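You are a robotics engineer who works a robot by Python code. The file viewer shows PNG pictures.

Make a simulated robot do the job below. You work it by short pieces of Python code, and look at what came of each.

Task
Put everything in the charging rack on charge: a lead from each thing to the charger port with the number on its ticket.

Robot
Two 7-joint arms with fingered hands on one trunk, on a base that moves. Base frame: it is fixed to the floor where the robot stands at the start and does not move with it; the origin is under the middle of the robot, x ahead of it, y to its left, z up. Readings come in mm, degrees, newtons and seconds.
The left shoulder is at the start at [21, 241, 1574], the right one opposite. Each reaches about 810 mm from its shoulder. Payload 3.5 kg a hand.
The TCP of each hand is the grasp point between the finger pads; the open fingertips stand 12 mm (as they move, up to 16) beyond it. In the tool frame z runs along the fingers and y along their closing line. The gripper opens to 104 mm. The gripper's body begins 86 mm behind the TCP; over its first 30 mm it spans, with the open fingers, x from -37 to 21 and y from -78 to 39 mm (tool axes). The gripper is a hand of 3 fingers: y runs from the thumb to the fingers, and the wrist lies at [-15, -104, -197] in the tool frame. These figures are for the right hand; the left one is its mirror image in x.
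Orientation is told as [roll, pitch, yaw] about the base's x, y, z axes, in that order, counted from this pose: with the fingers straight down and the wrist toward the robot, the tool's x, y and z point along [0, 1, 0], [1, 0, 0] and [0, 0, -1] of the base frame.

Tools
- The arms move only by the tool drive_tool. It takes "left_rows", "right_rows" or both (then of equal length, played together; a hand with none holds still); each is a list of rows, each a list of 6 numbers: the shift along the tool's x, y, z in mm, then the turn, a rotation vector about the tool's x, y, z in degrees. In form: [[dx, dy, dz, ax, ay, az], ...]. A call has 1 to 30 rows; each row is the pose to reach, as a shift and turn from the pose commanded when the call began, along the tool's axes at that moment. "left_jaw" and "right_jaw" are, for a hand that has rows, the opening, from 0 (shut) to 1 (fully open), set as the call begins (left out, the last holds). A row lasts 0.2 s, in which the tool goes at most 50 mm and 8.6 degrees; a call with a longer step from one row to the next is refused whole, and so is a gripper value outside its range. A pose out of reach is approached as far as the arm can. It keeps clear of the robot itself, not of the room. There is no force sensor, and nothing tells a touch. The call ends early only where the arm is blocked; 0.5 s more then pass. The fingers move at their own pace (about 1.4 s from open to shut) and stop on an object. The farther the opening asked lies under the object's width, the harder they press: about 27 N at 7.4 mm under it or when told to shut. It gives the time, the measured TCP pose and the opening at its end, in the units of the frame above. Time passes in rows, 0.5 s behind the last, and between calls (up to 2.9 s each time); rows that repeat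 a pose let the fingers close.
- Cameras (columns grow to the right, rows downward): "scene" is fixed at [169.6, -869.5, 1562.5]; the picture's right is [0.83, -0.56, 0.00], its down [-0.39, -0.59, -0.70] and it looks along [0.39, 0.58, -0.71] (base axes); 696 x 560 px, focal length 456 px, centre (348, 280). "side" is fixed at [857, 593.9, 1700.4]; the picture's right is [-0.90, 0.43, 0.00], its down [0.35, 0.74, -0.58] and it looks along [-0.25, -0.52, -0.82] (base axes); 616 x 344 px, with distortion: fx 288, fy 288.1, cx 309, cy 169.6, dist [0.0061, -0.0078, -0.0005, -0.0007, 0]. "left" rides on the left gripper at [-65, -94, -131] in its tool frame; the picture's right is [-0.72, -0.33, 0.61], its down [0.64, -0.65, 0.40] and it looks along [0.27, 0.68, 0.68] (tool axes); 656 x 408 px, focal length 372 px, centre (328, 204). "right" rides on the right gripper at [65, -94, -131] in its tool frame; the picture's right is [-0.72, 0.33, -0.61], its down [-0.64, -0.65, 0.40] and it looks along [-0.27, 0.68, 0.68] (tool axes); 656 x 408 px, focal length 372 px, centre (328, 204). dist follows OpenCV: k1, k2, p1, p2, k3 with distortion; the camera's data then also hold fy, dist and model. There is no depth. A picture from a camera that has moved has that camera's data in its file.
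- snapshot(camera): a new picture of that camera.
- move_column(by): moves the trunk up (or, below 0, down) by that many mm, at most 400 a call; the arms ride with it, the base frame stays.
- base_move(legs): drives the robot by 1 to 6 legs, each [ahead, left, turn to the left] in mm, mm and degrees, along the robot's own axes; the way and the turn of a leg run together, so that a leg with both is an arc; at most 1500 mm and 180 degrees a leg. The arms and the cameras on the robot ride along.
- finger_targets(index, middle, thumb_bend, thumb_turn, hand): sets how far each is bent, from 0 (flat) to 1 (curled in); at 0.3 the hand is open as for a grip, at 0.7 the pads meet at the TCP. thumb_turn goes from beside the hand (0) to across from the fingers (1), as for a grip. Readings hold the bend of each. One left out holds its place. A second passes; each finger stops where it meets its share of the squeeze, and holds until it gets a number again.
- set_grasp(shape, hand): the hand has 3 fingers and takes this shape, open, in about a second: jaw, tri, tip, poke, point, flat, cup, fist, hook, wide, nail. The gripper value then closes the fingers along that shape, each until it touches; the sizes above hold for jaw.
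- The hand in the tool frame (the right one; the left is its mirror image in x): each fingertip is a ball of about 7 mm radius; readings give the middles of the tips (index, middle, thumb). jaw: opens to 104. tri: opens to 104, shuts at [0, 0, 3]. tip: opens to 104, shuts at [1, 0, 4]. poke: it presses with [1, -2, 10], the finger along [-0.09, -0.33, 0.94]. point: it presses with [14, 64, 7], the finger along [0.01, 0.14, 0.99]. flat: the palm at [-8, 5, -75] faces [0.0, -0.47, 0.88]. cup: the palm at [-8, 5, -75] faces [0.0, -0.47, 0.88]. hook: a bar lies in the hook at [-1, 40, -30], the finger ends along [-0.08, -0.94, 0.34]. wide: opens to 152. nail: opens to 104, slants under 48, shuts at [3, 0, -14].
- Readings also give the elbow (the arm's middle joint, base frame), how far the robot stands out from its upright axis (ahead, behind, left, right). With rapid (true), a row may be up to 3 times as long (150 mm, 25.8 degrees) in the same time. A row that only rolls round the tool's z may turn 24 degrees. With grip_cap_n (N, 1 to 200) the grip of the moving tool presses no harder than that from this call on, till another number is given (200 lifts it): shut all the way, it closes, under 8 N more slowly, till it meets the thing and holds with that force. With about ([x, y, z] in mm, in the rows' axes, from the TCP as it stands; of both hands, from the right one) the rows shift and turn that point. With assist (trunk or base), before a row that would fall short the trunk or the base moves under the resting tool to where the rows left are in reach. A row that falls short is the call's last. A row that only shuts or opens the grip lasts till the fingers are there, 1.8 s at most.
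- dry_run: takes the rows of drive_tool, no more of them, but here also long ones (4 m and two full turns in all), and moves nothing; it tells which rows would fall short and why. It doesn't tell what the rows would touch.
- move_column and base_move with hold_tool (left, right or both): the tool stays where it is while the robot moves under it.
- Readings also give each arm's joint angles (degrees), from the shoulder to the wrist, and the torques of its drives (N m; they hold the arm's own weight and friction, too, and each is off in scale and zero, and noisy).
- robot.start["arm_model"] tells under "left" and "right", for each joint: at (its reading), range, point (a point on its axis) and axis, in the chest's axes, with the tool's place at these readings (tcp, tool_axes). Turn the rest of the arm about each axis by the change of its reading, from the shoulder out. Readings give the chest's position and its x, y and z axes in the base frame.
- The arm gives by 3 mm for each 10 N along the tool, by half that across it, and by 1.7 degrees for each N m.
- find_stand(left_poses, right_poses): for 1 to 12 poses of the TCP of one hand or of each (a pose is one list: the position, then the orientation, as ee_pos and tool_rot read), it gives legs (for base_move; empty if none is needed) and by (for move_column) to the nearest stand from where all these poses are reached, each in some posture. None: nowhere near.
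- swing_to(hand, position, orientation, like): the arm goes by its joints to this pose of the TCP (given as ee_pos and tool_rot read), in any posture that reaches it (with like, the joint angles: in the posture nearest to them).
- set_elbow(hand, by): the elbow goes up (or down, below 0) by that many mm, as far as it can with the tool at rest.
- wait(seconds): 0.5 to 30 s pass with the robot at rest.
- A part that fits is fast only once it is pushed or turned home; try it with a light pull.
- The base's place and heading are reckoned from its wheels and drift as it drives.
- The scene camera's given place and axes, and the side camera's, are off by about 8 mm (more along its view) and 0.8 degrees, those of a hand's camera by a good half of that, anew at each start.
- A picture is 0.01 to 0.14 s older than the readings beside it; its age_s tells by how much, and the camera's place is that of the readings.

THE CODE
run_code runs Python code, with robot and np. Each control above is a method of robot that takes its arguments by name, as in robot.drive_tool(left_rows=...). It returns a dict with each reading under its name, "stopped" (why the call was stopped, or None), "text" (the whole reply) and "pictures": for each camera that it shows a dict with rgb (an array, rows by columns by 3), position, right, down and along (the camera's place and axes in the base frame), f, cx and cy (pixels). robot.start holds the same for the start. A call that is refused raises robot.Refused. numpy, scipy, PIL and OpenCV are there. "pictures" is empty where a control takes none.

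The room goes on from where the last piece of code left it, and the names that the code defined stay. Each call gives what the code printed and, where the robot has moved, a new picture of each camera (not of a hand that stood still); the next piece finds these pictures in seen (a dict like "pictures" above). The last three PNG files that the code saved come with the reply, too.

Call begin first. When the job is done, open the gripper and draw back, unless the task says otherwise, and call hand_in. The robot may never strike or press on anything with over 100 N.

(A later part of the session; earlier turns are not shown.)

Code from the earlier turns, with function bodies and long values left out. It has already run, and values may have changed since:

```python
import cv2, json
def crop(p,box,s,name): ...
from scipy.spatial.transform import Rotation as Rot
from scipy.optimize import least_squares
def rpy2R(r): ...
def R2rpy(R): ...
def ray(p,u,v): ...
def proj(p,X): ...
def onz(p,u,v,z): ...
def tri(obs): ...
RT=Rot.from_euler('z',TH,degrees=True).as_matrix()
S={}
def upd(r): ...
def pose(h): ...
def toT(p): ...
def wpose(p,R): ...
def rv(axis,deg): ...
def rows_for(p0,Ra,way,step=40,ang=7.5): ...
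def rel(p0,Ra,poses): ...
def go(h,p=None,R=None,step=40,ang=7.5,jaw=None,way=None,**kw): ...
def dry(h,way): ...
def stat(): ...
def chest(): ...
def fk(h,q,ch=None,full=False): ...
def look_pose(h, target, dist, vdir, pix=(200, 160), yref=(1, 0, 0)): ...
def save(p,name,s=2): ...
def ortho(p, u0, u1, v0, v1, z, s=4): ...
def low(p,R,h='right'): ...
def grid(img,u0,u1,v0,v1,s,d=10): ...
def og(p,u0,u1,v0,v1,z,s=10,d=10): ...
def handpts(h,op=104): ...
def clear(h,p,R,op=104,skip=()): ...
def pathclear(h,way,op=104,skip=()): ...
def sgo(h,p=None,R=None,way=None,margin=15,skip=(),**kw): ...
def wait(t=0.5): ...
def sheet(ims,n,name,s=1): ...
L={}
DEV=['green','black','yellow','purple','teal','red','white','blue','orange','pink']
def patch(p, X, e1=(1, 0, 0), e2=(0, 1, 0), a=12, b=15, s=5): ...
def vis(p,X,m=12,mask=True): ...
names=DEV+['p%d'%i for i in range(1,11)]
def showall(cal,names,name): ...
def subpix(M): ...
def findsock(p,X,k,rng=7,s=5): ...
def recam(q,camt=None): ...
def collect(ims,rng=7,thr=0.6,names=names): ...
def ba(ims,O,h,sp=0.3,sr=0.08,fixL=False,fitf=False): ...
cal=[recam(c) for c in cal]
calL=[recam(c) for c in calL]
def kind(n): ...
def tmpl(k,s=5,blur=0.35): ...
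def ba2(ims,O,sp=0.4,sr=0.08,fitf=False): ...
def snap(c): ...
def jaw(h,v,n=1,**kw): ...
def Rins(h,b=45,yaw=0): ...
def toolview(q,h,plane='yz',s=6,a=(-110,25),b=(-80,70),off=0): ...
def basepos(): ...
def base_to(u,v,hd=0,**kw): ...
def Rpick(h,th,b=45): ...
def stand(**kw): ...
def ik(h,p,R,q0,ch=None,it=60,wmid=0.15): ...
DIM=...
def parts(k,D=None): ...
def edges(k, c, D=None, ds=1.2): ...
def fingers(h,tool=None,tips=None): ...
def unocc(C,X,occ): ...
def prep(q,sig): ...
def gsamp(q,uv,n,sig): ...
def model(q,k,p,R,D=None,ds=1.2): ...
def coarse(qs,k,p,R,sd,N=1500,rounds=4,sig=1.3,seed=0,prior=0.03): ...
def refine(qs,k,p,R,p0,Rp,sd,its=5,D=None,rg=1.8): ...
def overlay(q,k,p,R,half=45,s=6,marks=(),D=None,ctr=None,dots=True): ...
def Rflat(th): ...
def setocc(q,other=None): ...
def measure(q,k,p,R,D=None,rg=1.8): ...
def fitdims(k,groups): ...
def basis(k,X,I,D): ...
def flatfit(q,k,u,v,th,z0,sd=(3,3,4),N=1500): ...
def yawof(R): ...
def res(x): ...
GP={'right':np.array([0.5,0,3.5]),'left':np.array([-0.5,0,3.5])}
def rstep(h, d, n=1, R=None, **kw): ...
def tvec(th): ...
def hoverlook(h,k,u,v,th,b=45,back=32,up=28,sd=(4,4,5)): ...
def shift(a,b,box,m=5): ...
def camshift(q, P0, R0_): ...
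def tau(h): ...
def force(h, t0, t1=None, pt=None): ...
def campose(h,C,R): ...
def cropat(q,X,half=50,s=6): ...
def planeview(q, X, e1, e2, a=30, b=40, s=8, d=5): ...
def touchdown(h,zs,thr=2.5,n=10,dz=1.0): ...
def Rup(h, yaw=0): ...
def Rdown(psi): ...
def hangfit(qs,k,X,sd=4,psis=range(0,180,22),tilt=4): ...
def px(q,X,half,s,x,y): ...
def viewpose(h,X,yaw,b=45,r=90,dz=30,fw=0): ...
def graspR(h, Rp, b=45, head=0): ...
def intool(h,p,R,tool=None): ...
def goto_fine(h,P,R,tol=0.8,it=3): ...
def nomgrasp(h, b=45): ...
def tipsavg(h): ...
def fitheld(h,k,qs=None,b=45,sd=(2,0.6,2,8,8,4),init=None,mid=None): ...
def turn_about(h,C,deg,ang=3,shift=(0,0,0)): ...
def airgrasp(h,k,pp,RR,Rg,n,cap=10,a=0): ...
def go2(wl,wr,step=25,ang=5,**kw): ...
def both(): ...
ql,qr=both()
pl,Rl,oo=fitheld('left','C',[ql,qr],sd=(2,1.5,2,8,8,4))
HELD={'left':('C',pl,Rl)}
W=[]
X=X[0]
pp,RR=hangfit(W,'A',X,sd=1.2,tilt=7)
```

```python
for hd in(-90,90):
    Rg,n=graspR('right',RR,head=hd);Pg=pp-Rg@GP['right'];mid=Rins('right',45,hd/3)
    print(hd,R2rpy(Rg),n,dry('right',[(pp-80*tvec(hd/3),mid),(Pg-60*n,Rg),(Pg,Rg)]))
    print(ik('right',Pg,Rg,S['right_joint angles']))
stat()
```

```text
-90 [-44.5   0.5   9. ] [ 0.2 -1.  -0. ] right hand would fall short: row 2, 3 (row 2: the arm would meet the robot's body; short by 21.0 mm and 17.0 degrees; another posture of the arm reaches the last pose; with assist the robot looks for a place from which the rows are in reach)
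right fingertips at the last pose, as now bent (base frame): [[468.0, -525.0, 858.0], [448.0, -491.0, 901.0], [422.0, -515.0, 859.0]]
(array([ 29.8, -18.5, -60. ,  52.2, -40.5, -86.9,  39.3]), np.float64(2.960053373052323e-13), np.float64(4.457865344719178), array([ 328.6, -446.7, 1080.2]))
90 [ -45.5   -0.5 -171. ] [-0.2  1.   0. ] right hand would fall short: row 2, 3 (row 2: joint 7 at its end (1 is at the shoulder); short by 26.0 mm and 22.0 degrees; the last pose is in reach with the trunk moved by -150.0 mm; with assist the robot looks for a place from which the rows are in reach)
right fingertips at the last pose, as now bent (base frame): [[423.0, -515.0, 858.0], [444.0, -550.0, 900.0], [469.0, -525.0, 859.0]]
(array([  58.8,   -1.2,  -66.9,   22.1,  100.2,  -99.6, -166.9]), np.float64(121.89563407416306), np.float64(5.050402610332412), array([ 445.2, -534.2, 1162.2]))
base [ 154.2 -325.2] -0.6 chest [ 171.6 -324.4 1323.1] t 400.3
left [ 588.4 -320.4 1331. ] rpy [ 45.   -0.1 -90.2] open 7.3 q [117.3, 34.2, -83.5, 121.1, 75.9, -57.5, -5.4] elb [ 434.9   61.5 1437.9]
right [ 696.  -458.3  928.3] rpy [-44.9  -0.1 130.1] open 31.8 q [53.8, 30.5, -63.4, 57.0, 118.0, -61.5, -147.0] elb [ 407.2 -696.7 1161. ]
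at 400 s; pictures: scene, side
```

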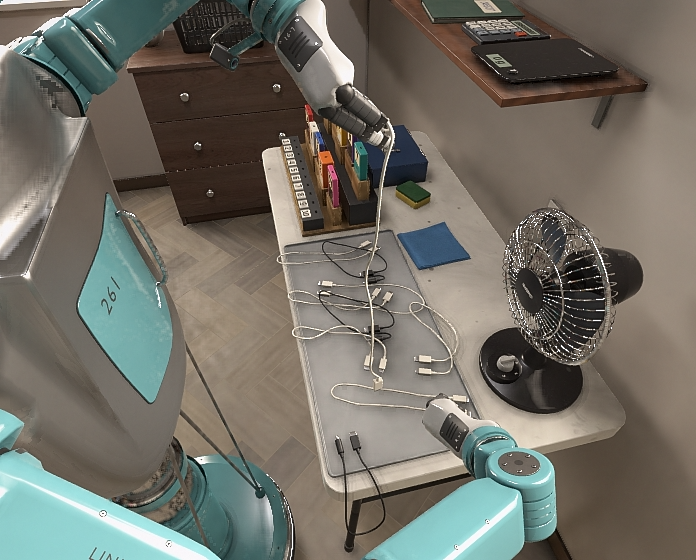

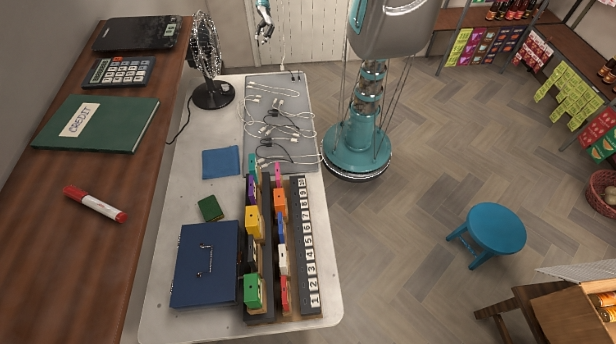

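```python
way=turn_about('left',pp,-45,ang=4,shift=(0,0,60));print(dry('left',way[3::4]))
go('left',way=way);wait(3);X=pp+[0,0,60]
def hanglook(h,k,X,yaws,r=110,b=45,dz=30,sd=3,psis=range(0,180,22),tilt=6,step=22):
    W=[]
    for i,y in enumerate(yaws):
        way=[viewpose(h,X,y,b,r,dz)] if i==0 else [viewpose(h,X,(y+yaws[i-1])/2,b,r,dz),viewpose(h,X,y,b,r,dz)]
        sgo(h,way=way,step=step);wait(1);W.append(setocc(snap(h)))
    pp,RR=hangfit(W,k,X,sd=sd,tilt=tilt,psis=psis)
    return pp,RR,W,[overlay(q,k,pp,RR,45,5) for q in W]
pp,RR,W,o=hanglook('right','A',X,(40,-15));sheet(o,2,'a.png')
```

```text
every row is in reach
left fingertips at the last pose, as now bent (base frame): [[445.0, -512.0, 1386.0], [441.0, -473.0, 1437.0], [465.0, -503.0, 1388.0]]
hang [ 598.6 -334.   917.2] axis [-0.0, -0.0, -1.0] psi 8.4 [(176, np.float64(4.46)), (0, np.float64(4.44)), (22, np.float64(4.43))] 0.47 [0.1 0.1 0.1 0.8 0.4 0.3]
at 412 s; pictures: scene, right, left, side, a.png
```

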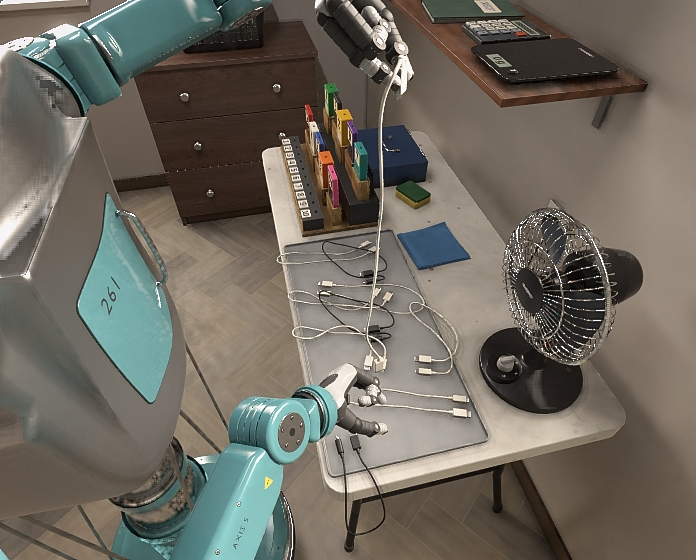

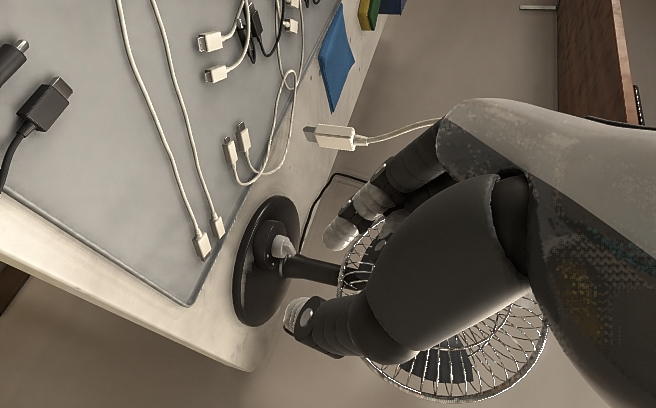

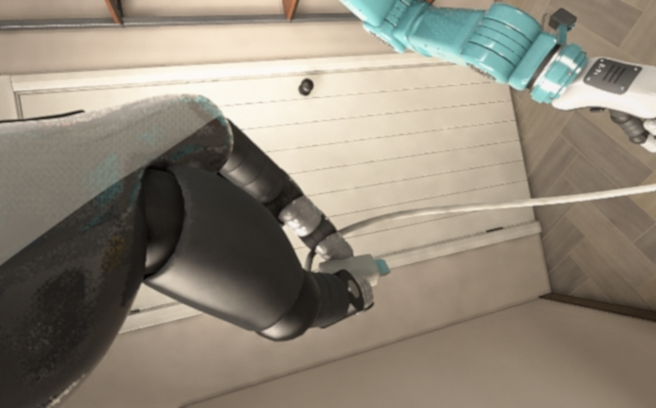

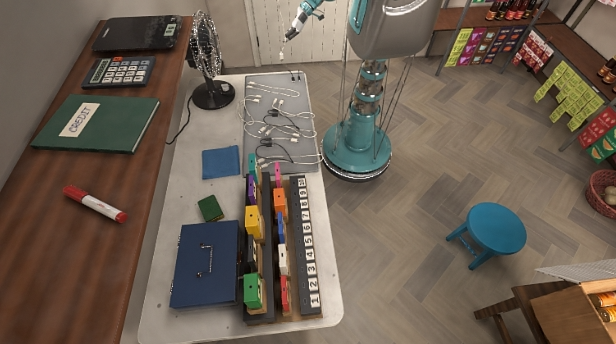

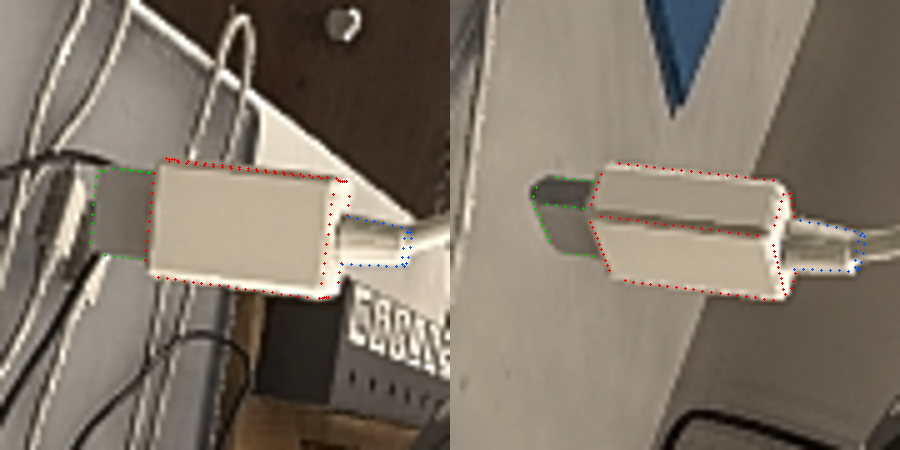

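```python
def psiof(R): return float(np.degrees(np.arctan2(R[1,1],R[0,1]))%180)
def spin(h,k,pp,psi,to,opn=0.3):
    # hand yaw for a pinch on the flat faces equals psi (mod 180)
    y0=(psi+90)%180-90;Rg=Rins(h,45,y0);n=tvec(y0);Pg=pp-Rg@GP[h];s=1 if h=='right' else -1
    jaw(h,opn)
    sgo(h,way=[(Pg-65*n-s*50*tvec(y0+90),Rg),(Pg-55*n,Rg)],step=20);go(h,Pg-25*n,Rg,step=12);goto_fine(h,Pg-25*n,Rg,it=1);rstep(h,Pg-pose(h)[0],3,Rg)
    jaw(h,0,n=3,grip_cap_n=4);print('spin grip',S[h+'_opening'])
    go(h,way=turn_about(h,pp,to-y0,ang=5));jaw(h,opn,n=3);wait(0.5)
    rstep(h,-55*tvec(to),5)
h='right';spin(h,'A',pp,psiof(RR),70)
sgo(h,way=[(pp-70*tvec(70)-70*tvec(160),Rins(h,45,55))],step=20)
pp,RR,W,o=hanglook(h,'A',pp,(40,-15),psis=(40,55,70,85));sheet(o,2,'a.png')
```

```text
spin grip 5.7
hang [ 599.5 -334.5  916.4] axis [0.23, 0.06, -0.97] psi 71.1 [(70, np.float64(4.23)), (85, np.float64(4.2)), (55, np.float64(4.12))] 0.42 [0.1 0.1 0.1 0.6 0.3 0.5]
at 432 s; pictures: scene, right, side, a.png
```

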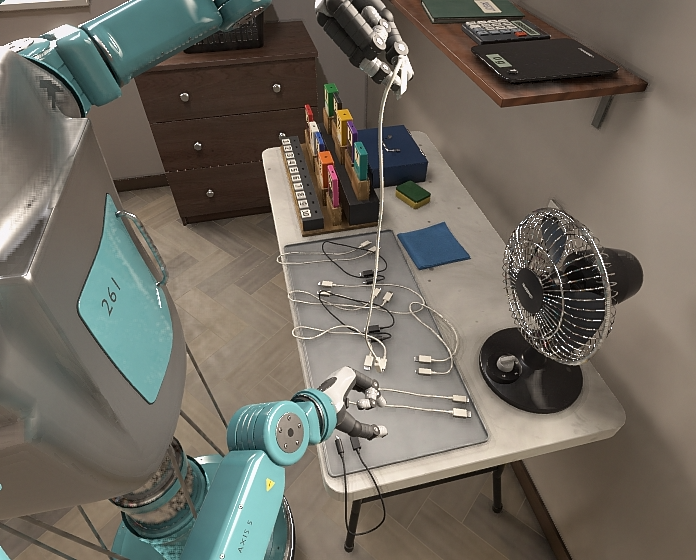

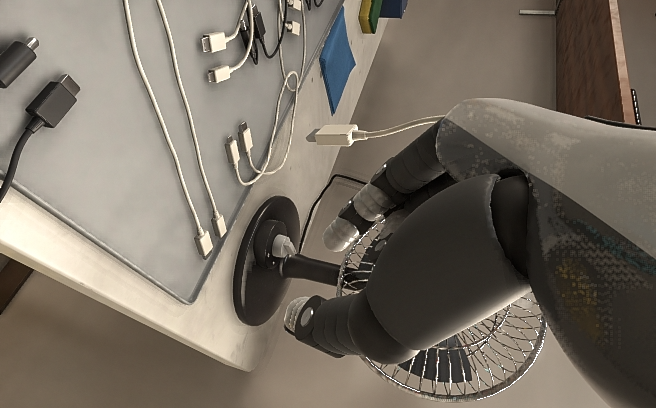

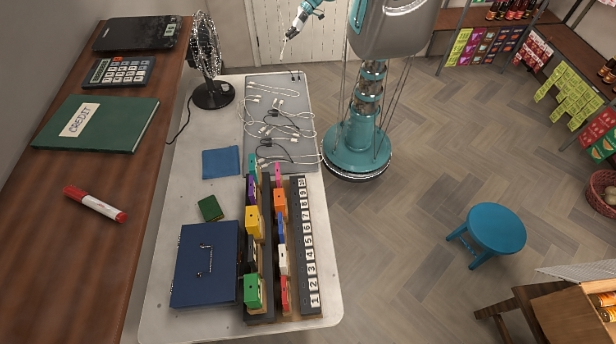

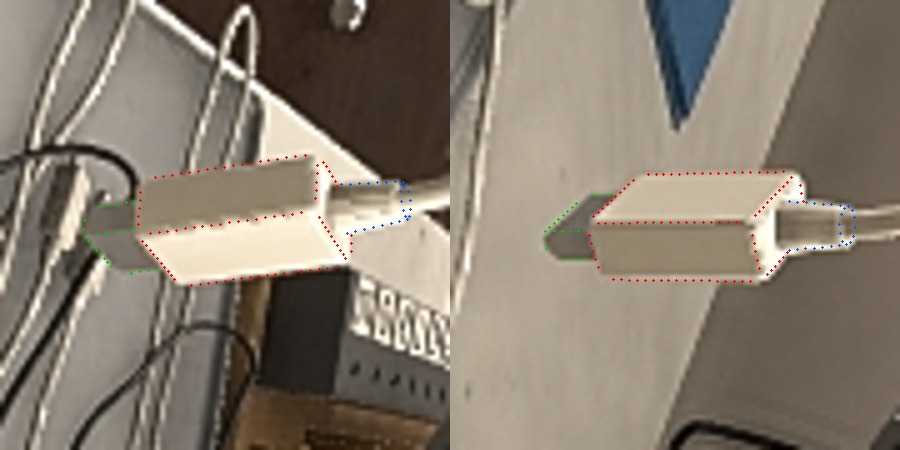

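```python
def approach(h,pp,RR,head=0,b=45):
    Rg,n=graspR(h,RR,b,head);Pg=pp-Rg@GP[h];s=1 if h=='right' else -1
    sgo(h,way=[(Pg-60*n-50*Rg[:,1],Rg),(Pg-55*n,Rg)],step=20);return Rg,n
Rg,n=approach(h,pp,RR);o=airgrasp(h,'A',pp,RR,Rg,n)
go2([([600,-270,1250],Rins('left',45,-20)),([600,-250,1100],Rins('left'))],[([600,-380,980],Rins('right',45,-10)),([600,-420,1100],Rins('right'))],step=18,ang=4);wait(1)
ql,qr=both()
for hh,k,qq in(('left','C',[ql,qr]),('right','A',[qr,ql])):
    pl,Rl,oo=fitheld(hh,k,qq,sd=(2,1.5,2,8,8,4));o+=oo;HELD[hh]=(k,pl,Rl)
sheet(o,3,'a.png')
```

```text
moved [-0.5  0.7 -1. ] off [-2.5  1.5 -0.8] 3.92 0.38
8.1 [[1.2, 11.2, 3.6], [-7.9, -2.4, -58.2], [0.1, -15.0, 3.5]]
held left offs(a,w,n) [0.3 0.9 0.6] rot [-2.5 -0.9  2.5] 3.34 0.33 94 [0.1 0.1 0.1 2.  0.7 0.7]
held right offs(a,w,n) [ 0.5 -1.4  1.2] rot [-0.1  1.7 -3.5] 3.47 0.52 132 [0.1 0.1 0.1 1.5 0.6 0.6]
at 447 s; pictures: scene, right, left, side, a.png
```

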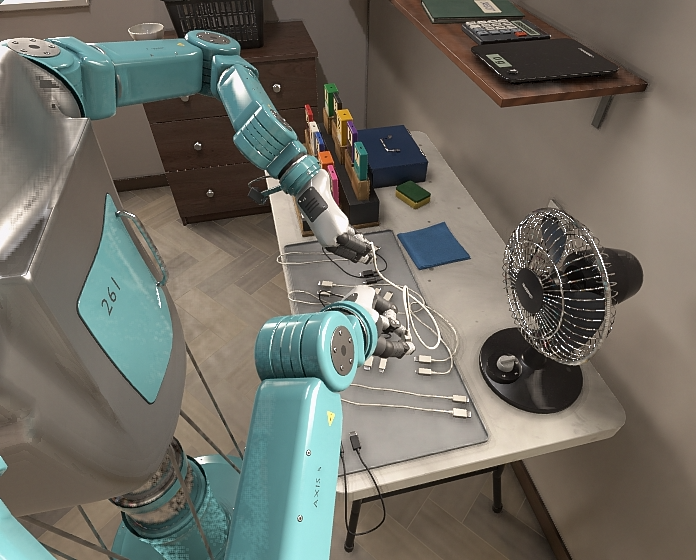

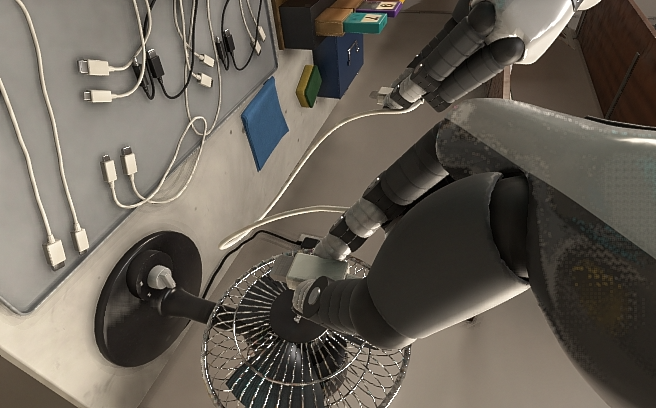

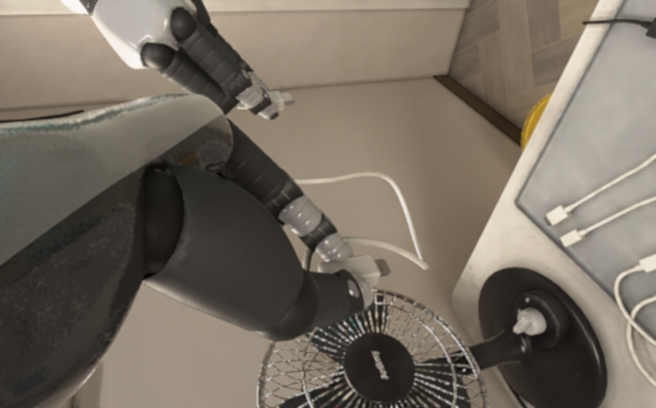

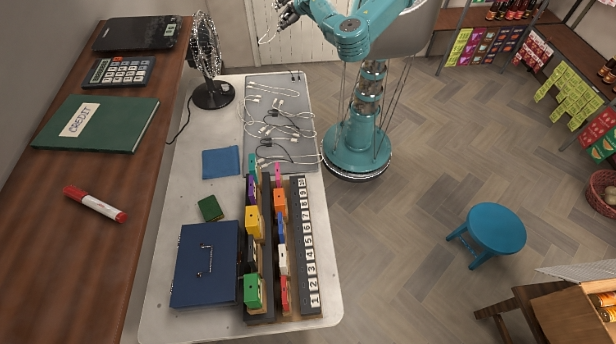

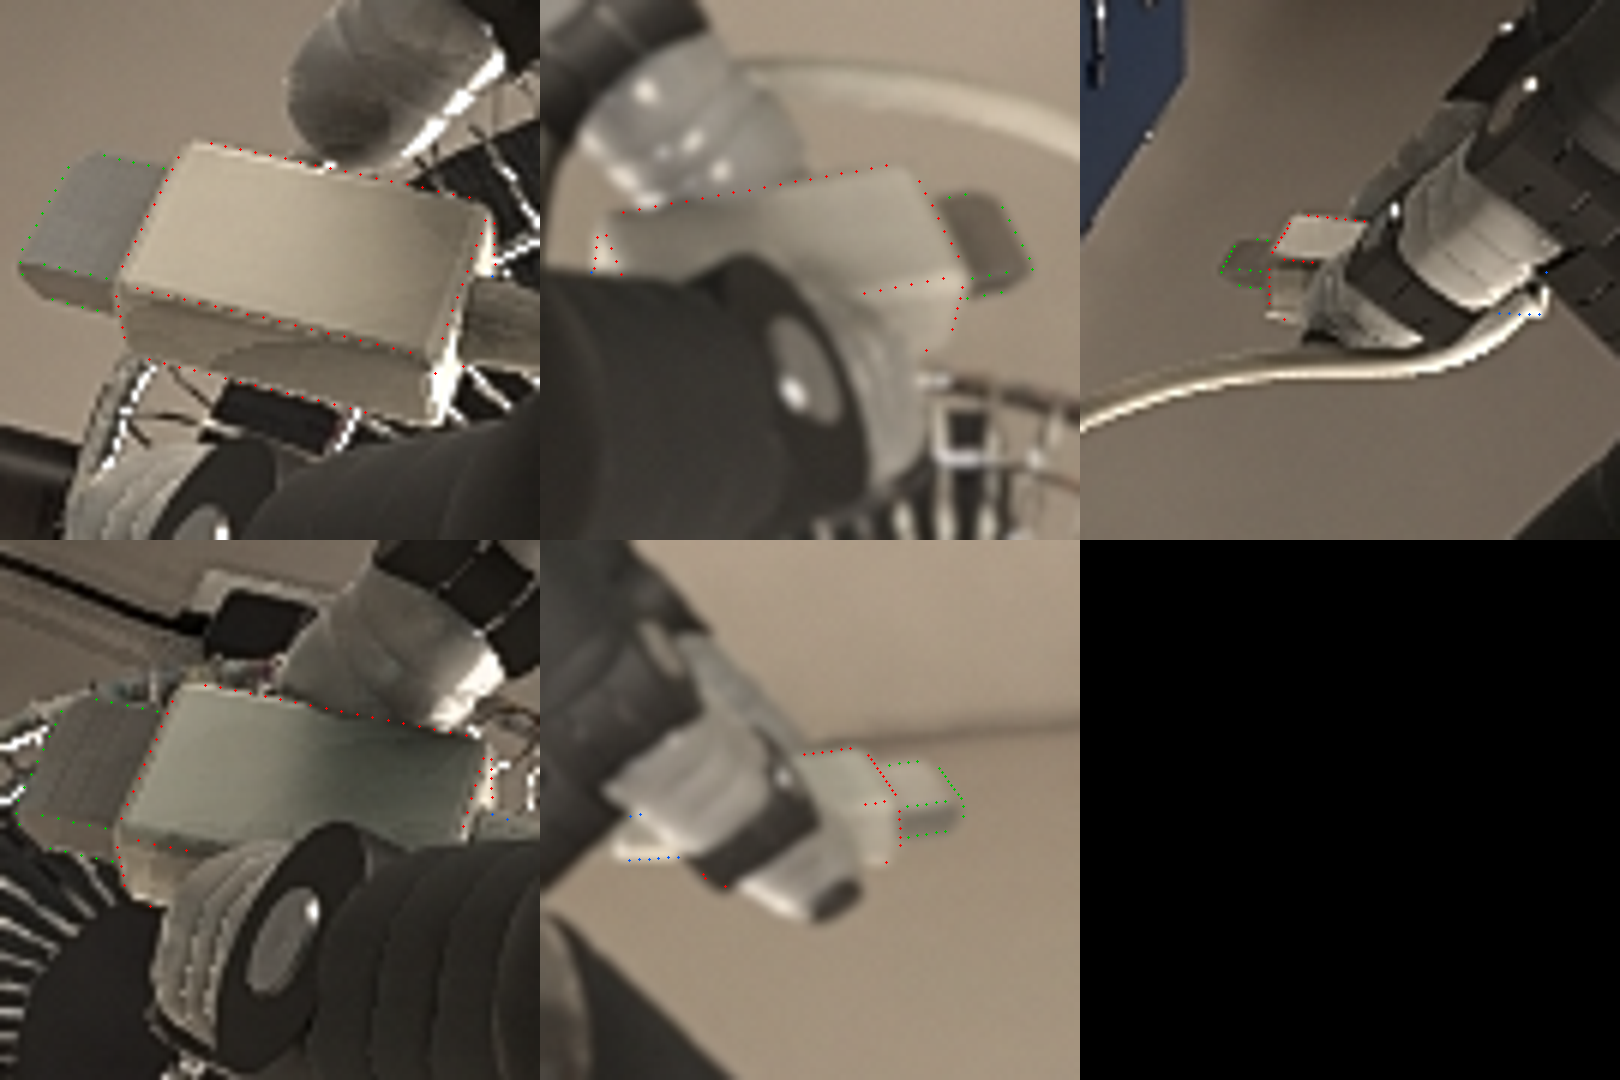

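```python
def movecam(q,x):
    # turn (deg, world axes) about the tool and shift the whole hand
    q={k:v for k,v in q.items()};p,R=q['tool'];dR=Rot.from_rotvec(np.radians(x[3:])).as_matrix();q['tool']=(p+x[:3],dR@R)
    if 'occ' in q: q['occ']=((q['occ'][0]-p)@dR.T+p+x[:3],q['occ'][1])
    return recam(q)
def pnp(q,XY,sd):
    X=np.array([a[0] for a in XY]);UV=np.array([a[1] for a in XY]);sd=np.array(sd,float);q0={k:q[k] for k in('tool','hand','f','cx','cy')}
    r=least_squares(lambda x:np.r_[((proj(movecam(q0,x),X)-UV)/0.15).ravel(),x/sd],np.zeros(6),loss='cauchy',f_scale=2.5,x_scale=sd)
    return movecam(q,r.x),r.x,np.abs(r.fun[:-6].reshape(-1,2)).max(1)*.15,np.sqrt(np.diag(np.linalg.inv(r.jac.T@r.jac)))
ims=[recam(c) for c in cal+calL];O=collect(ims,rng=3)
ims=[pnp(c,[(L[o[1]],o[2]) for o in O if o[0]==i],[.6]*3+[.07]*3)[0] for i,c in enumerate(ims)]
EV=np.array(L['p1']-L['p10']);EV[2]=0;EV/=np.linalg.norm(EV);EU=np.array([EV[1],-EV[0],0]);EZ=np.array([0,0,1.]);print(np.round(EU,4).tolist())
HT=dict(green=16,black=5,yellow=16,purple=5,teal=8,red=5,white=8,blue=5,orange=16,pink=5)
LM={}
for i in range(1,11): LM['l%d'%i]=dict(X=L['p%d'%i]-28*EU,e1=EU,n=EZ,a=17,b=19)
for d in DEV: LM['t'+d]=dict(X=L[d]-HT[d]*EU-28*EZ,e1=EZ,n=-EU,a=19,b=19)
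def quality(q,m):
    d=q['position']-m['X'];r=np.linalg.norm(d);return (d@m['n'])/r*372/r
def lmvis(q,m,mask=True): return all(vis(q,m['X']+sa*m['a']*m['e1']+sb*m['b']*EV,3,mask) for sa in(-1,1) for sb in(-1,1))
def gray(a): return a.astype(np.float32).mean(2)
o=[]
for n,m in LM.items():
    c=sorted([(quality(q,m)*(1 if q['hand']=='right' else .6),i) for i,q in enumerate(ims) if lmvis(q,m)])[::-1];m['ref']=c[0][1]
    o.append(patch(ims[m['ref']],m['X'],m['e1'],EV,m['a'],m['b'],4))
sheet(o,10,'a.png')
```

```text
[0.9999, 0.016, 0.0]
at 447 s; pictures: a.png
```

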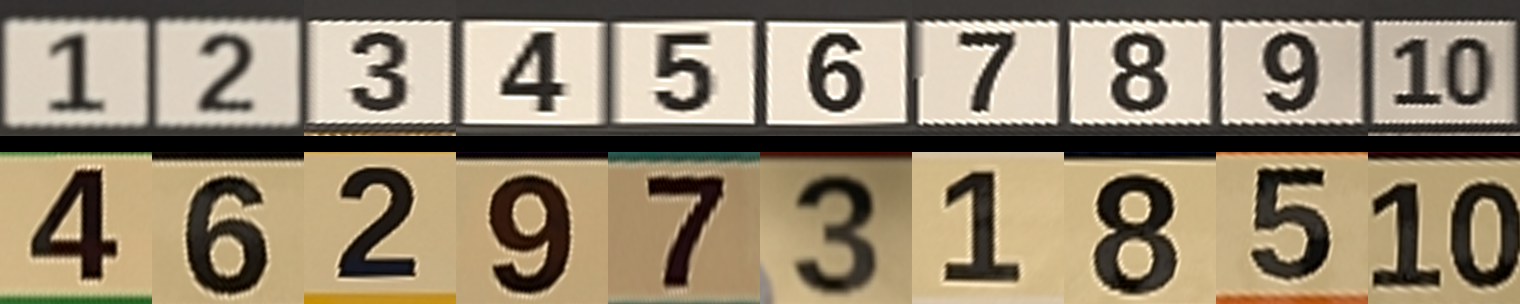

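```python
SL=4
def mk(m,q): m['T']=gray(patch(q,m['X'],m['e1'],EV,m['a'],m['b'],SL))
def findlm(q,m,rng=4):
    g=gray(patch(q,m['X'],m['e1'],EV,m['a']+rng,m['b']+rng,SL))
    x,y,s_=subpix(cv2.matchTemplate(g,m['T'],cv2.TM_CCOEFF_NORMED))
    return m['X']+(rng-y/SL)*m['e1']+(rng-x/SL)*EV,s_
for n,m in LM.items():
    if n=='tred': m['a'],m['b']=17,15
    r=ims[m['ref']]
    for it in range(3):
        mk(m,r);o0,d0=ray(r,*proj(r,m['X']));ob=[]
        for i,q in enumerate(ims):
            if i==m['ref'] or not lmvis(q,m) or quality(q,m)<0.4: continue
            Y,s_=findlm(q,m,6)
            if s_>0.85: ob.append((q,proj(q,Y)))
        if not ob: break
        f=least_squares(lambda t:np.concatenate([proj(q,m['X']+t[0]*d0)-uv for q,uv in ob])/.15,[0.],loss='cauchy');m['X']=m['X']+f.x[0]*d0
    mk(m,r);print(n,m['X'],len(ob),round(float(np.sqrt((f.fun**2).mean())*.15),2),end=' | ')
# frames: RT/OFF map odometry to the rack frame
RT0=RT.copy();OFF=np.zeros(3)
def pose(h): return RT.T@np.array(S[h+'_ee_pos'])+OFF, RT.T@rpy2R(S[h+'_tool_rot'])
def chest(): return RT.T@np.array(S['chest position'])+OFF, RT.T@np.array(S['chest axes']).T
def wpose(p,R): return [float(x) for x in RT@(np.array(p,float)-OFF)],[float(x) for x in R2rpy(RT@R)]
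def toT(p):
    q=dict(p)
    for k in('position','right','down','along'): q[k]=RT0.T@np.array(p[k],float)
    return q
def basepos():
    b=S['robot x, y, heading']; return (RT.T@np.array([b[0],b[1],0])+OFF)[:2],b[2]-yawof(RT)
def stat():
    print('base',basepos()[0],round(basepos()[1],1),'chest',chest()[0],'t',S['time'])
    for h in('left','right'):
        p,R=pose(h); print(h,p,'rpy',R2rpy(R).round(),'open',S[h+'_opening'],'q',np.round(S[h+'_joint angles']).astype(int),'elb',(RT.T@np.array(S[h+'_elbow'])+OFF).round())
def reframe(q0,q1):
    # take over the level part of the correction found by a picture
    global RT,OFF
    (p0,Ra),(p1,Rb)=q0['tool'],q1['tool'];dR=rv([0,0,1],np.degrees(Rot.from_matrix(Rb@Ra.T).as_rotvec()[2]))
    OFF=dR@(OFF-p0)+np.r_[p1[:2],p0[2]];RT=RT@dR.T
USED=set()
def observe(q,rng=4,thr=0.8):
    XY=[];N=[]
    for n,m in LM.items():
        if not lmvis(q,m,False) or quality(q,m)<0.25: continue
        c=np.array([m['X']+sa*m['a']*.8*m['e1']+sb*m['b']*.8*EV for sa in(-1,0,1) for sb in(-1,0,1)])
        if not unocc(q['position'],c,q.get('occ')).all(): continue
        Y,s_=findlm(q,m,rng)
        if s_>thr: XY.append((m['X'],proj(q,Y)));N.append(n)
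    if rng<=5:
      for n in names:
        d=q['position']-L[n]
        if n in USED or not vis(q,L[n],12,False) or d[2]/np.linalg.norm(d)<0.33 or not unocc(q['position'],L[n]+np.array([[0,9,0],[0,-9,0]]),q.get('occ')).all(): continue
        Y,s_=findsock(q,L[n],kind(n),min(rng,3))
        if s_>0.65: XY.append((L[n],proj(q,Y)));N.append(n)
    return XY,N
def locate(q,big=False,verbose=True):
    q1=q
    if big:
        XY,N=observe(q,22,0.75);X=np.array([a[0] for a in XY]);UV=np.array([a[1] for a in XY]);q0={k:q[k] for k in('tool','hand','f','cx','cy')}
        r=least_squares(lambda x:np.r_[((proj(movecam(q0,[x[0],x[1],0,0,0,x[2]]),X)-UV)/1).ravel(),x/[20,20,1]],np.zeros(3),loss='soft_l1');q1=movecam(q,[r.x[0],r.x[1],0,0,0,r.x[2]])
    for it in range(2):
        XY,N=observe(q1,4 if it==0 else 2)
        if len(XY)<2: print('locate: too few',N);return q1
        q1,x,e,sd=pnp(q if not big else q1,XY,[1.5,1.5,1,.1,.1,.3])
    if verbose: print('loc',q['hand'],q1['tool'][0]-q['tool'][0],'yaw %.2f'%np.degrees(Rot.from_matrix(q1['tool'][1]@q['tool'][1].T).as_rotvec()[2]),len(N),'bad',[n for n,a in zip(N,e) if a>.5],'sd',sd[:3].round(2).tolist())
    return q1
base_to(70,-300);base_to(70,620);stat()
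ql,qr=both();q1=locate(qr,True);reframe(qr,q1);ql,qr=both();locate(qr);locate(ql);stat()
```

```text
l1 [555.  688.1 789.6] 3 0.06 | l2 [555.6 642.  789.7] 4 0.06 | l3 [556.1 596.2 790. ] 5 0.04 | l4 [557.  550.3 789.9] 4 0.03 | l5 [557.7 504.2 790. ] 4 0.07 | l6 [558.6 458.1 789.9] 4 0.08 | l7 [559.2 412.1 790. ] 3 0.02 | l8 [560. 366. 790.] 3 0.05 | l9 [560.7 319.9 790.1] 3 0.03 | l10 [561.3 273.8 790. ] 3 0.03 | tgreen [697.  674.9 938.3] 8 0.07 | tblack [708.5 579.4 949.3] 9 0.04 | tyellow [700.  483.  937.9] 10 0.04 | tpurple [711.6 387.2 949.1] 4 0.03 | tteal [710.1 291.9 938.7] 2 0.09 | tred [629.9 674.7 876.1] 7 0.05 | twhite [628.5 576.3 864.2] 10 0.04 | tblue [633.  481.2 876. ] 8 0.04 | torange [624.5 385.8 865.4] 5 0.05 | tpink [636.  290.7 876.2] 2 0.05 | base [ 67.9 626.3] -0.7 chest [  85.1  623.3 1324.1] t 453.1
left [ 511.2  696.1 1100.6] rpy [ 45.  -0. -90.] open 7.3 q [ 75  50 -87 131  34 -47  -8] elb [ 319. 1070. 1256.]
right [ 512.   524.5 1101. ] rpy [-45.   0.  89.] open 8.9 q [ 48  46 -55 131  42 -57 -31] elb [ 266.  178. 1175.]
loc right [ 3.6  3.1 -0.9] yaw 1.30 14 bad [] sd [0.31, 0.31, 0.21]
loc right [-0.  -0.  -0.9] yaw 0.00 14 bad [] sd [0.31, 0.31, 0.21]
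loc left [ 0.7  0.1 -1.9] yaw -0.24 30 bad [] sd [0.24, 0.12, 0.17]
base [ 69.2 619.3] 0.6 chest [  86.5  616.7 1324.1] t 453.1
left [ 510.9  699.1 1100.6] rpy [ 45.  -0. -89.] open 7.3 q [ 75  50 -87 131  34 -47  -8] elb [ 311. 1069. 1256.]
right [ 515.6  527.6 1101. ] rpy [-45.   0.  90.] open 8.9 q [ 48  46 -55 131  42 -57 -31] elb [ 277.  176. 1175.]
at 453 s; pictures: scene, right, left, side
```

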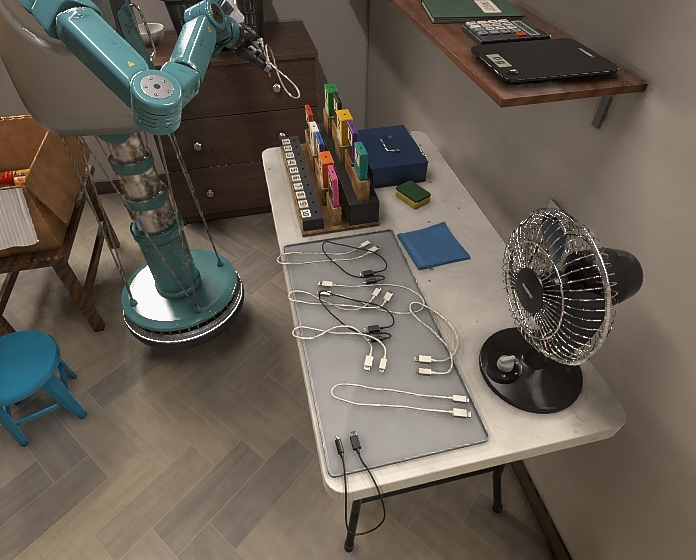

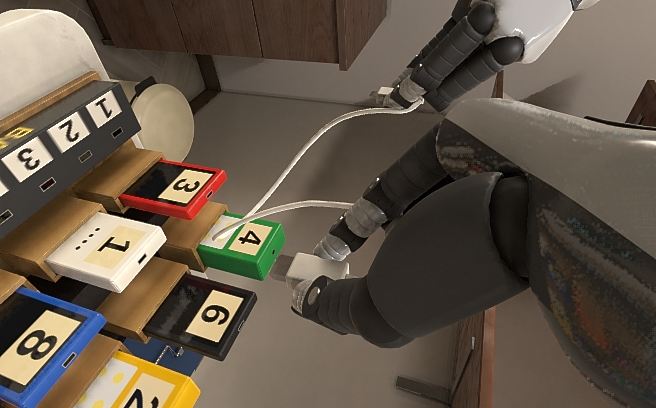

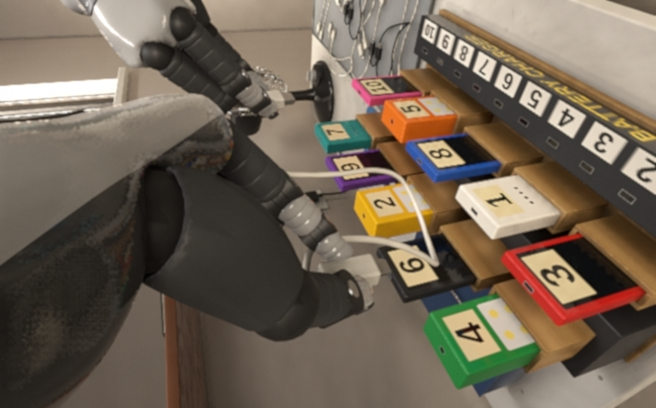

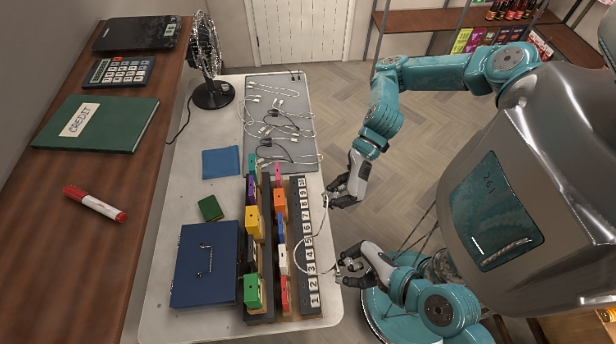

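```python
RDES=np.stack([-EZ,EV,EU],1)
def tiplen(k): return DIM[k]['hl']+DIM[k]['tl']
def inspose(h,n,hgt,yaw=0):
    k,pl,Rl=HELD[h];R=rv([0,0,1],yaw)@RDES@Rl.T
    return L[n]+EZ*(hgt+tiplen(k))-R@pl,R
OTH={'left':'right','right':'left'}
def stereo(h,n,sd=(1,1,1,3,2,2),update=True,other=True,verbose=False,search=True):
    ql,qr=both();q={'left':ql,'right':qr};a=locate(q[h],verbose=verbose);qs=[a]
    if other: qs.append(locate(q[OTH[h]],verbose=verbose))
    for x in qs: x['zmin']=L[n][2]+0.7
    k,pl,Rl=HELD[h];pt,Rt=a['tool'];p0,Rp=pt+Rt@pl,Rt@Rl;sd=np.array(sd,float)
    if k=='R': sd[3]=0
    p,R,s_=coarse(qs,k,p0,Rp,sd,N=1500,rounds=4) if search else (p0,Rp,0)
    p,R,inf=refine(qs,k,p,R,p0,Rp,sd,its=4)
    if update: HELD[h]=(k,Rt.T@(p-pt),Rt.T@R)
    tip=p+R[:,0]*tiplen(k)-L[n];e=np.array([tip@EU,tip@EV,tip[2]]);rot=np.degrees(Rot.from_matrix(R@RDES.T).as_rotvec())
    with np.printoptions(precision=2): print('tip',e,'rot',rot.round(1),'slip',inf['x'].round(1),'rms',inf['rms'],inf['n'])
    cor=[L[n]+su*{'A':2.85,'R':2.3}.get(k,1.85)*EU+sv*{'A':6.75,'R':2.3}.get(k,4.8)*EV for su in(-1,1) for sv in(-1,1)]
    return dict(e=e,p=p,R=R,tool=a['tool'],qs=qs,o=[overlay(x,k,p,R,45,5,marks=cor,ctr=p+R[:,0]*14) for x in qs])
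def correct(h,n,m,hgt,rot=True,steps=1,gain=1.0):
    k=HELD[h][0];pt,Rt=m['tool'];p,R=m['p'],m['R'];tip=p+R[:,0]*tiplen(k)
    dR=RDES@R.T if rot else np.eye(3)
    if k=='R' and rot: dR=Rot.align_vectors([-EZ],[R[:,0]])[0].as_matrix()
    goal=L[n]+EZ*hgt;goal=tip+(goal-tip)*[gain,gain,1];pn=goal+dR@(pt-tip)
    d=Rt.T@(pn-pt);w=np.degrees(Rt.T@Rot.from_matrix(dR).as_rotvec());steps=max(steps,int(np.linalg.norm(w)/5)+1)
    return upd(robot.drive_tool(**{h+'_rows':[[float(x) for x in np.r_[d,w]*i/steps] for i in range(1,steps+1)]}))
upd(robot.move_column(by=-60))
P,R=inspose('right','p1',15)
print(dry('right',[(P+[-30,0,100],R),(P,R)]),dry('left',[([550,840,900],Rins('left'))]))
go2([([510,850,1030],Rins('left')),([540,850,950],Rins('left')),([560,840,890],Rins('left'))],[([510,690,1030],R),(P+[-30,0,90],R),(P,R)],step=20);wait(1);stat()
m=stereo('right','p1',verbose=True);sheet(m['o'],2,'a.png')
```

```text
every row is in reach
right fingertips at the last pose, as now bent (base frame): [[789.0, 448.0, 827.0], [746.0, 447.0, 876.0], [779.0, 424.0, 827.0]] every row is in reach
left fingertips at the last pose, as now bent (base frame): [[810.0, 578.0, 896.0], [780.0, 603.0, 947.0], [818.0, 598.0, 897.0]]
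base [ 69.2 619. ] 0.6 chest [  97.5  615.2 1264.5] t 460.3
left [561.5 837.2 889. ] rpy [ 45.  -0. -90.] open 7.3 q [ 50  62 -78 106  64 -14 -62] elb [ 236. 1111. 1150.]
right [579.5 690.4 830.9] rpy [-47.  -4.  91.] open 8.9 q [ 40  12 -70  80  12 -28 -28] elb [ 301.  345. 1024.]
loc right [-0.2 -0.6 -0.8] yaw -0.07 4 bad [] sd [0.19, 0.11, 0.12]
loc left [-0.3  2.2  0.3] yaw -0.20 5 bad [] sd [0.62, 0.81, 0.67]
tip [ 0.34  0.56 14.5 ] rot [ 1.   0.3 -2.9] slip [0.2 0.2 0.3 2.7 0.3 0.9] rms 0.32 127
at 460 s; pictures: scene, right, left, side, a.png
```

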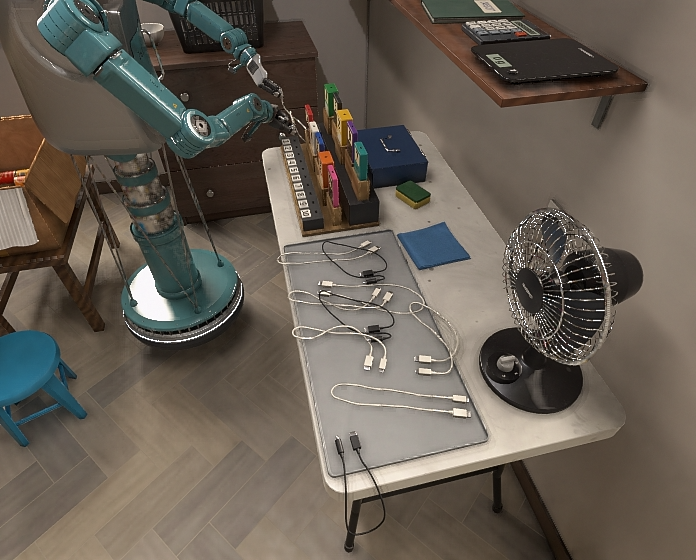

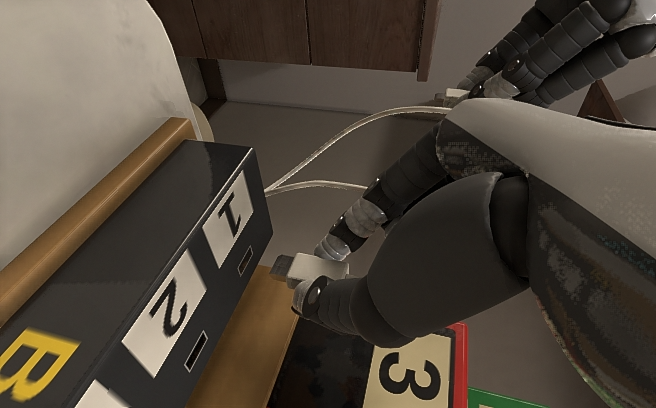

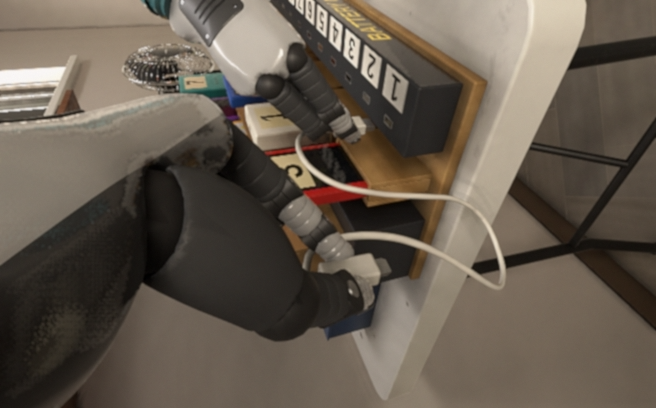

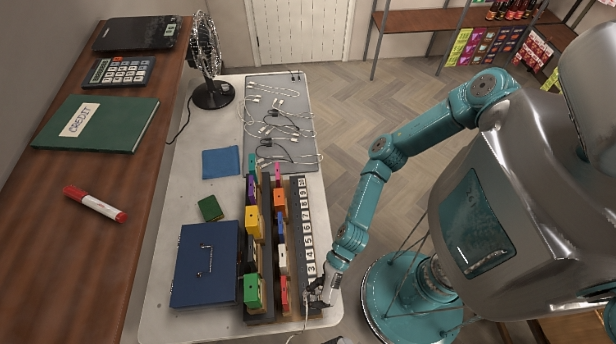

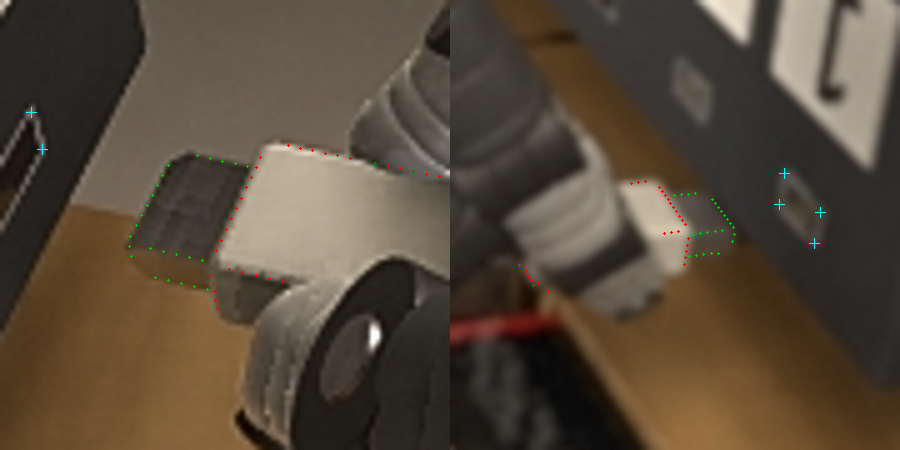

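```python
stat()
h='right';n='p1'
m=stereo(h,n);correct(h,n,m,6,steps=2);m=stereo(h,n)
correct(h,n,m,3);m=stereo(h,n);sheet(m['o'],2,'a.png')
```

```text
base [ 69.2 619. ] 0.6 chest [  97.5  615.2 1264.5] t 460.3
left [561.5 837.2 889. ] rpy [ 45.  -0. -90.] open 7.3 q [ 50  62 -78 106  64 -14 -62] elb [ 236. 1111. 1150.]
right [579.5 690.4 830.9] rpy [-47.  -4.  91.] open 8.9 q [ 40  12 -70  80  12 -28 -28] elb [ 301.  345. 1024.]
tip [ 0.35  0.58 14.49] rot [ 0.9  0.4 -3.2] slip [ 0.   0.   0.   0.2  0.1 -0.1] rms 0.33 126
tip [-0.49 -1.12  5.39] rot [ 0.3 -0.   0.5] slip [-0.2 -0.3 -0.3 -0.4 -0.2  0.3] rms 0.35 117
tip [-0.33 -1.05  3.47] rot [-1.4  2.3  0.6] slip [ 0.  -0.  -0.  -0.7  2.3 -1.6] rms 0.42 109
at 462 s; pictures: scene, right, side, a.png
```

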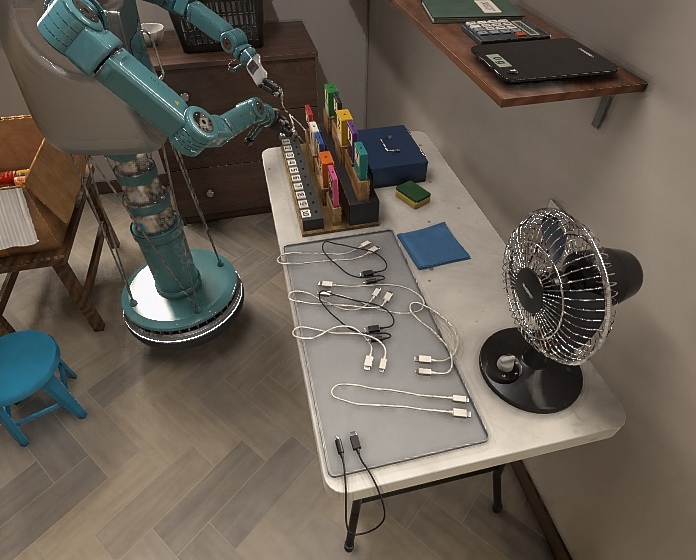

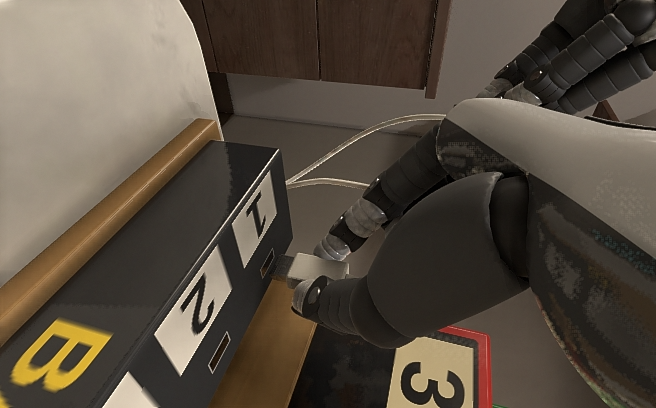

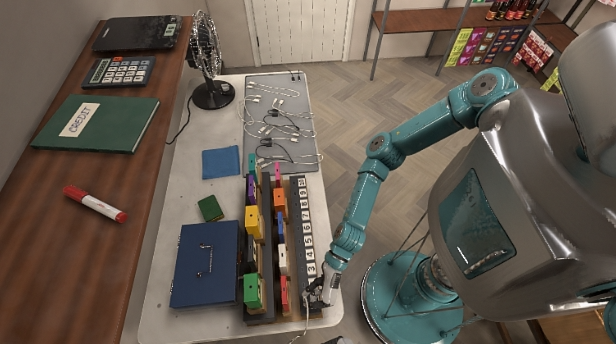

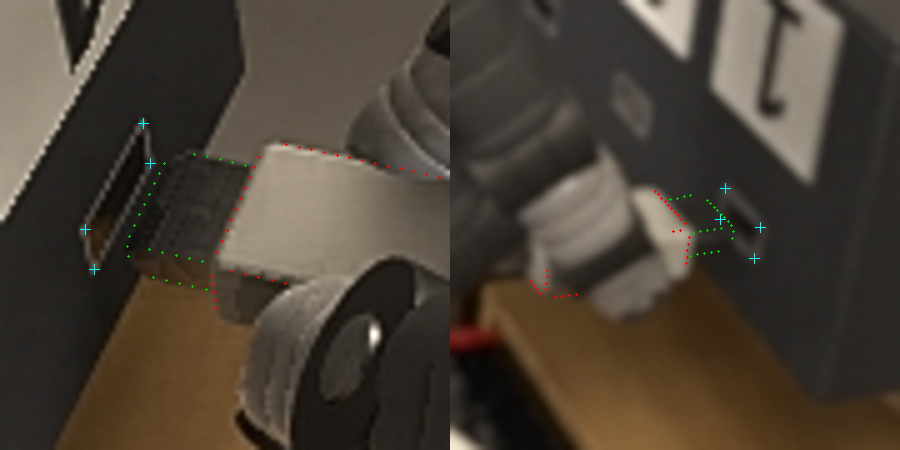

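```python
k,pl,Rl=HELD[h];HELD[h]=(k,pl,Rl@Rot.from_rotvec(np.radians([-0.7,2.3,-1.6])).as_matrix().T)
def track(h,n,pr=True,ref=None):
    q=setocc(snap(h));a=locate(q,verbose=False);k,pl,Rl=HELD[h];pt,Rt=a['tool'];p,R=pt+Rt@pl,Rt@Rl
    tip=p+R[:,0]*tiplen(k)-L[n];e=np.array([tip@EU,tip@EV,tip[2]]);rot=np.degrees(Rot.from_matrix(R@RDES.T).as_rotvec())
    m=dict(e=e,p=p,R=R,tool=a['tool'],qs=[a],rot=rot)
    if pr:
        with np.printoptions(precision=2): print('tip',e,'rot',rot.round(1))
    return m
def show(m,n,h,s=5,half=45,dots=True):
    k=HELD[h][0];cor=[L[n]+su*{'A':2.85,'R':2.3}.get(k,1.85)*EU+sv*{'A':6.75,'R':2.3}.get(k,4.8)*EV for su in(-1,1) for sv in(-1,1)]
    m['qs'][0]['zmin']=L[n][2]
    return overlay(m['qs'][0],k,m['p'],m['R'],half,s,marks=cor,ctr=m['p']+m['R'][:,0]*12,dots=dots)
m=track(h,n)
for i in range(6):
    if np.hypot(*m['e'][:2])<0.25 and abs(m['e'][2]-2)<0.8: break
    correct(h,n,m,2,rot=abs(m['rot']).max()>1.2);m=track(h,n)
show(m,n,h).save('a.png')
```

```text
tip [ 0.55 -0.44  3.44] rot [ 0.3  0.  -0.1]
tip [-0.35 -0.37  1.33] rot [0.2 0.  0. ]
tip [-0.24  0.79  2.23] rot [0.2 0.1 0. ]
tip [ 0.55 -0.39  2.29] rot [ 0.3  0.  -0.1]
tip [-0.32 -0.22  1.13] rot [0.2 0.1 0. ]
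tip [-0.54  0.06  2.15] rot [ 0.3  0.  -0.1]
tip [0.76 0.57 2.13] rot [ 0.3  0.  -0.1]
at 466 s; pictures: scene, side, a.png
```

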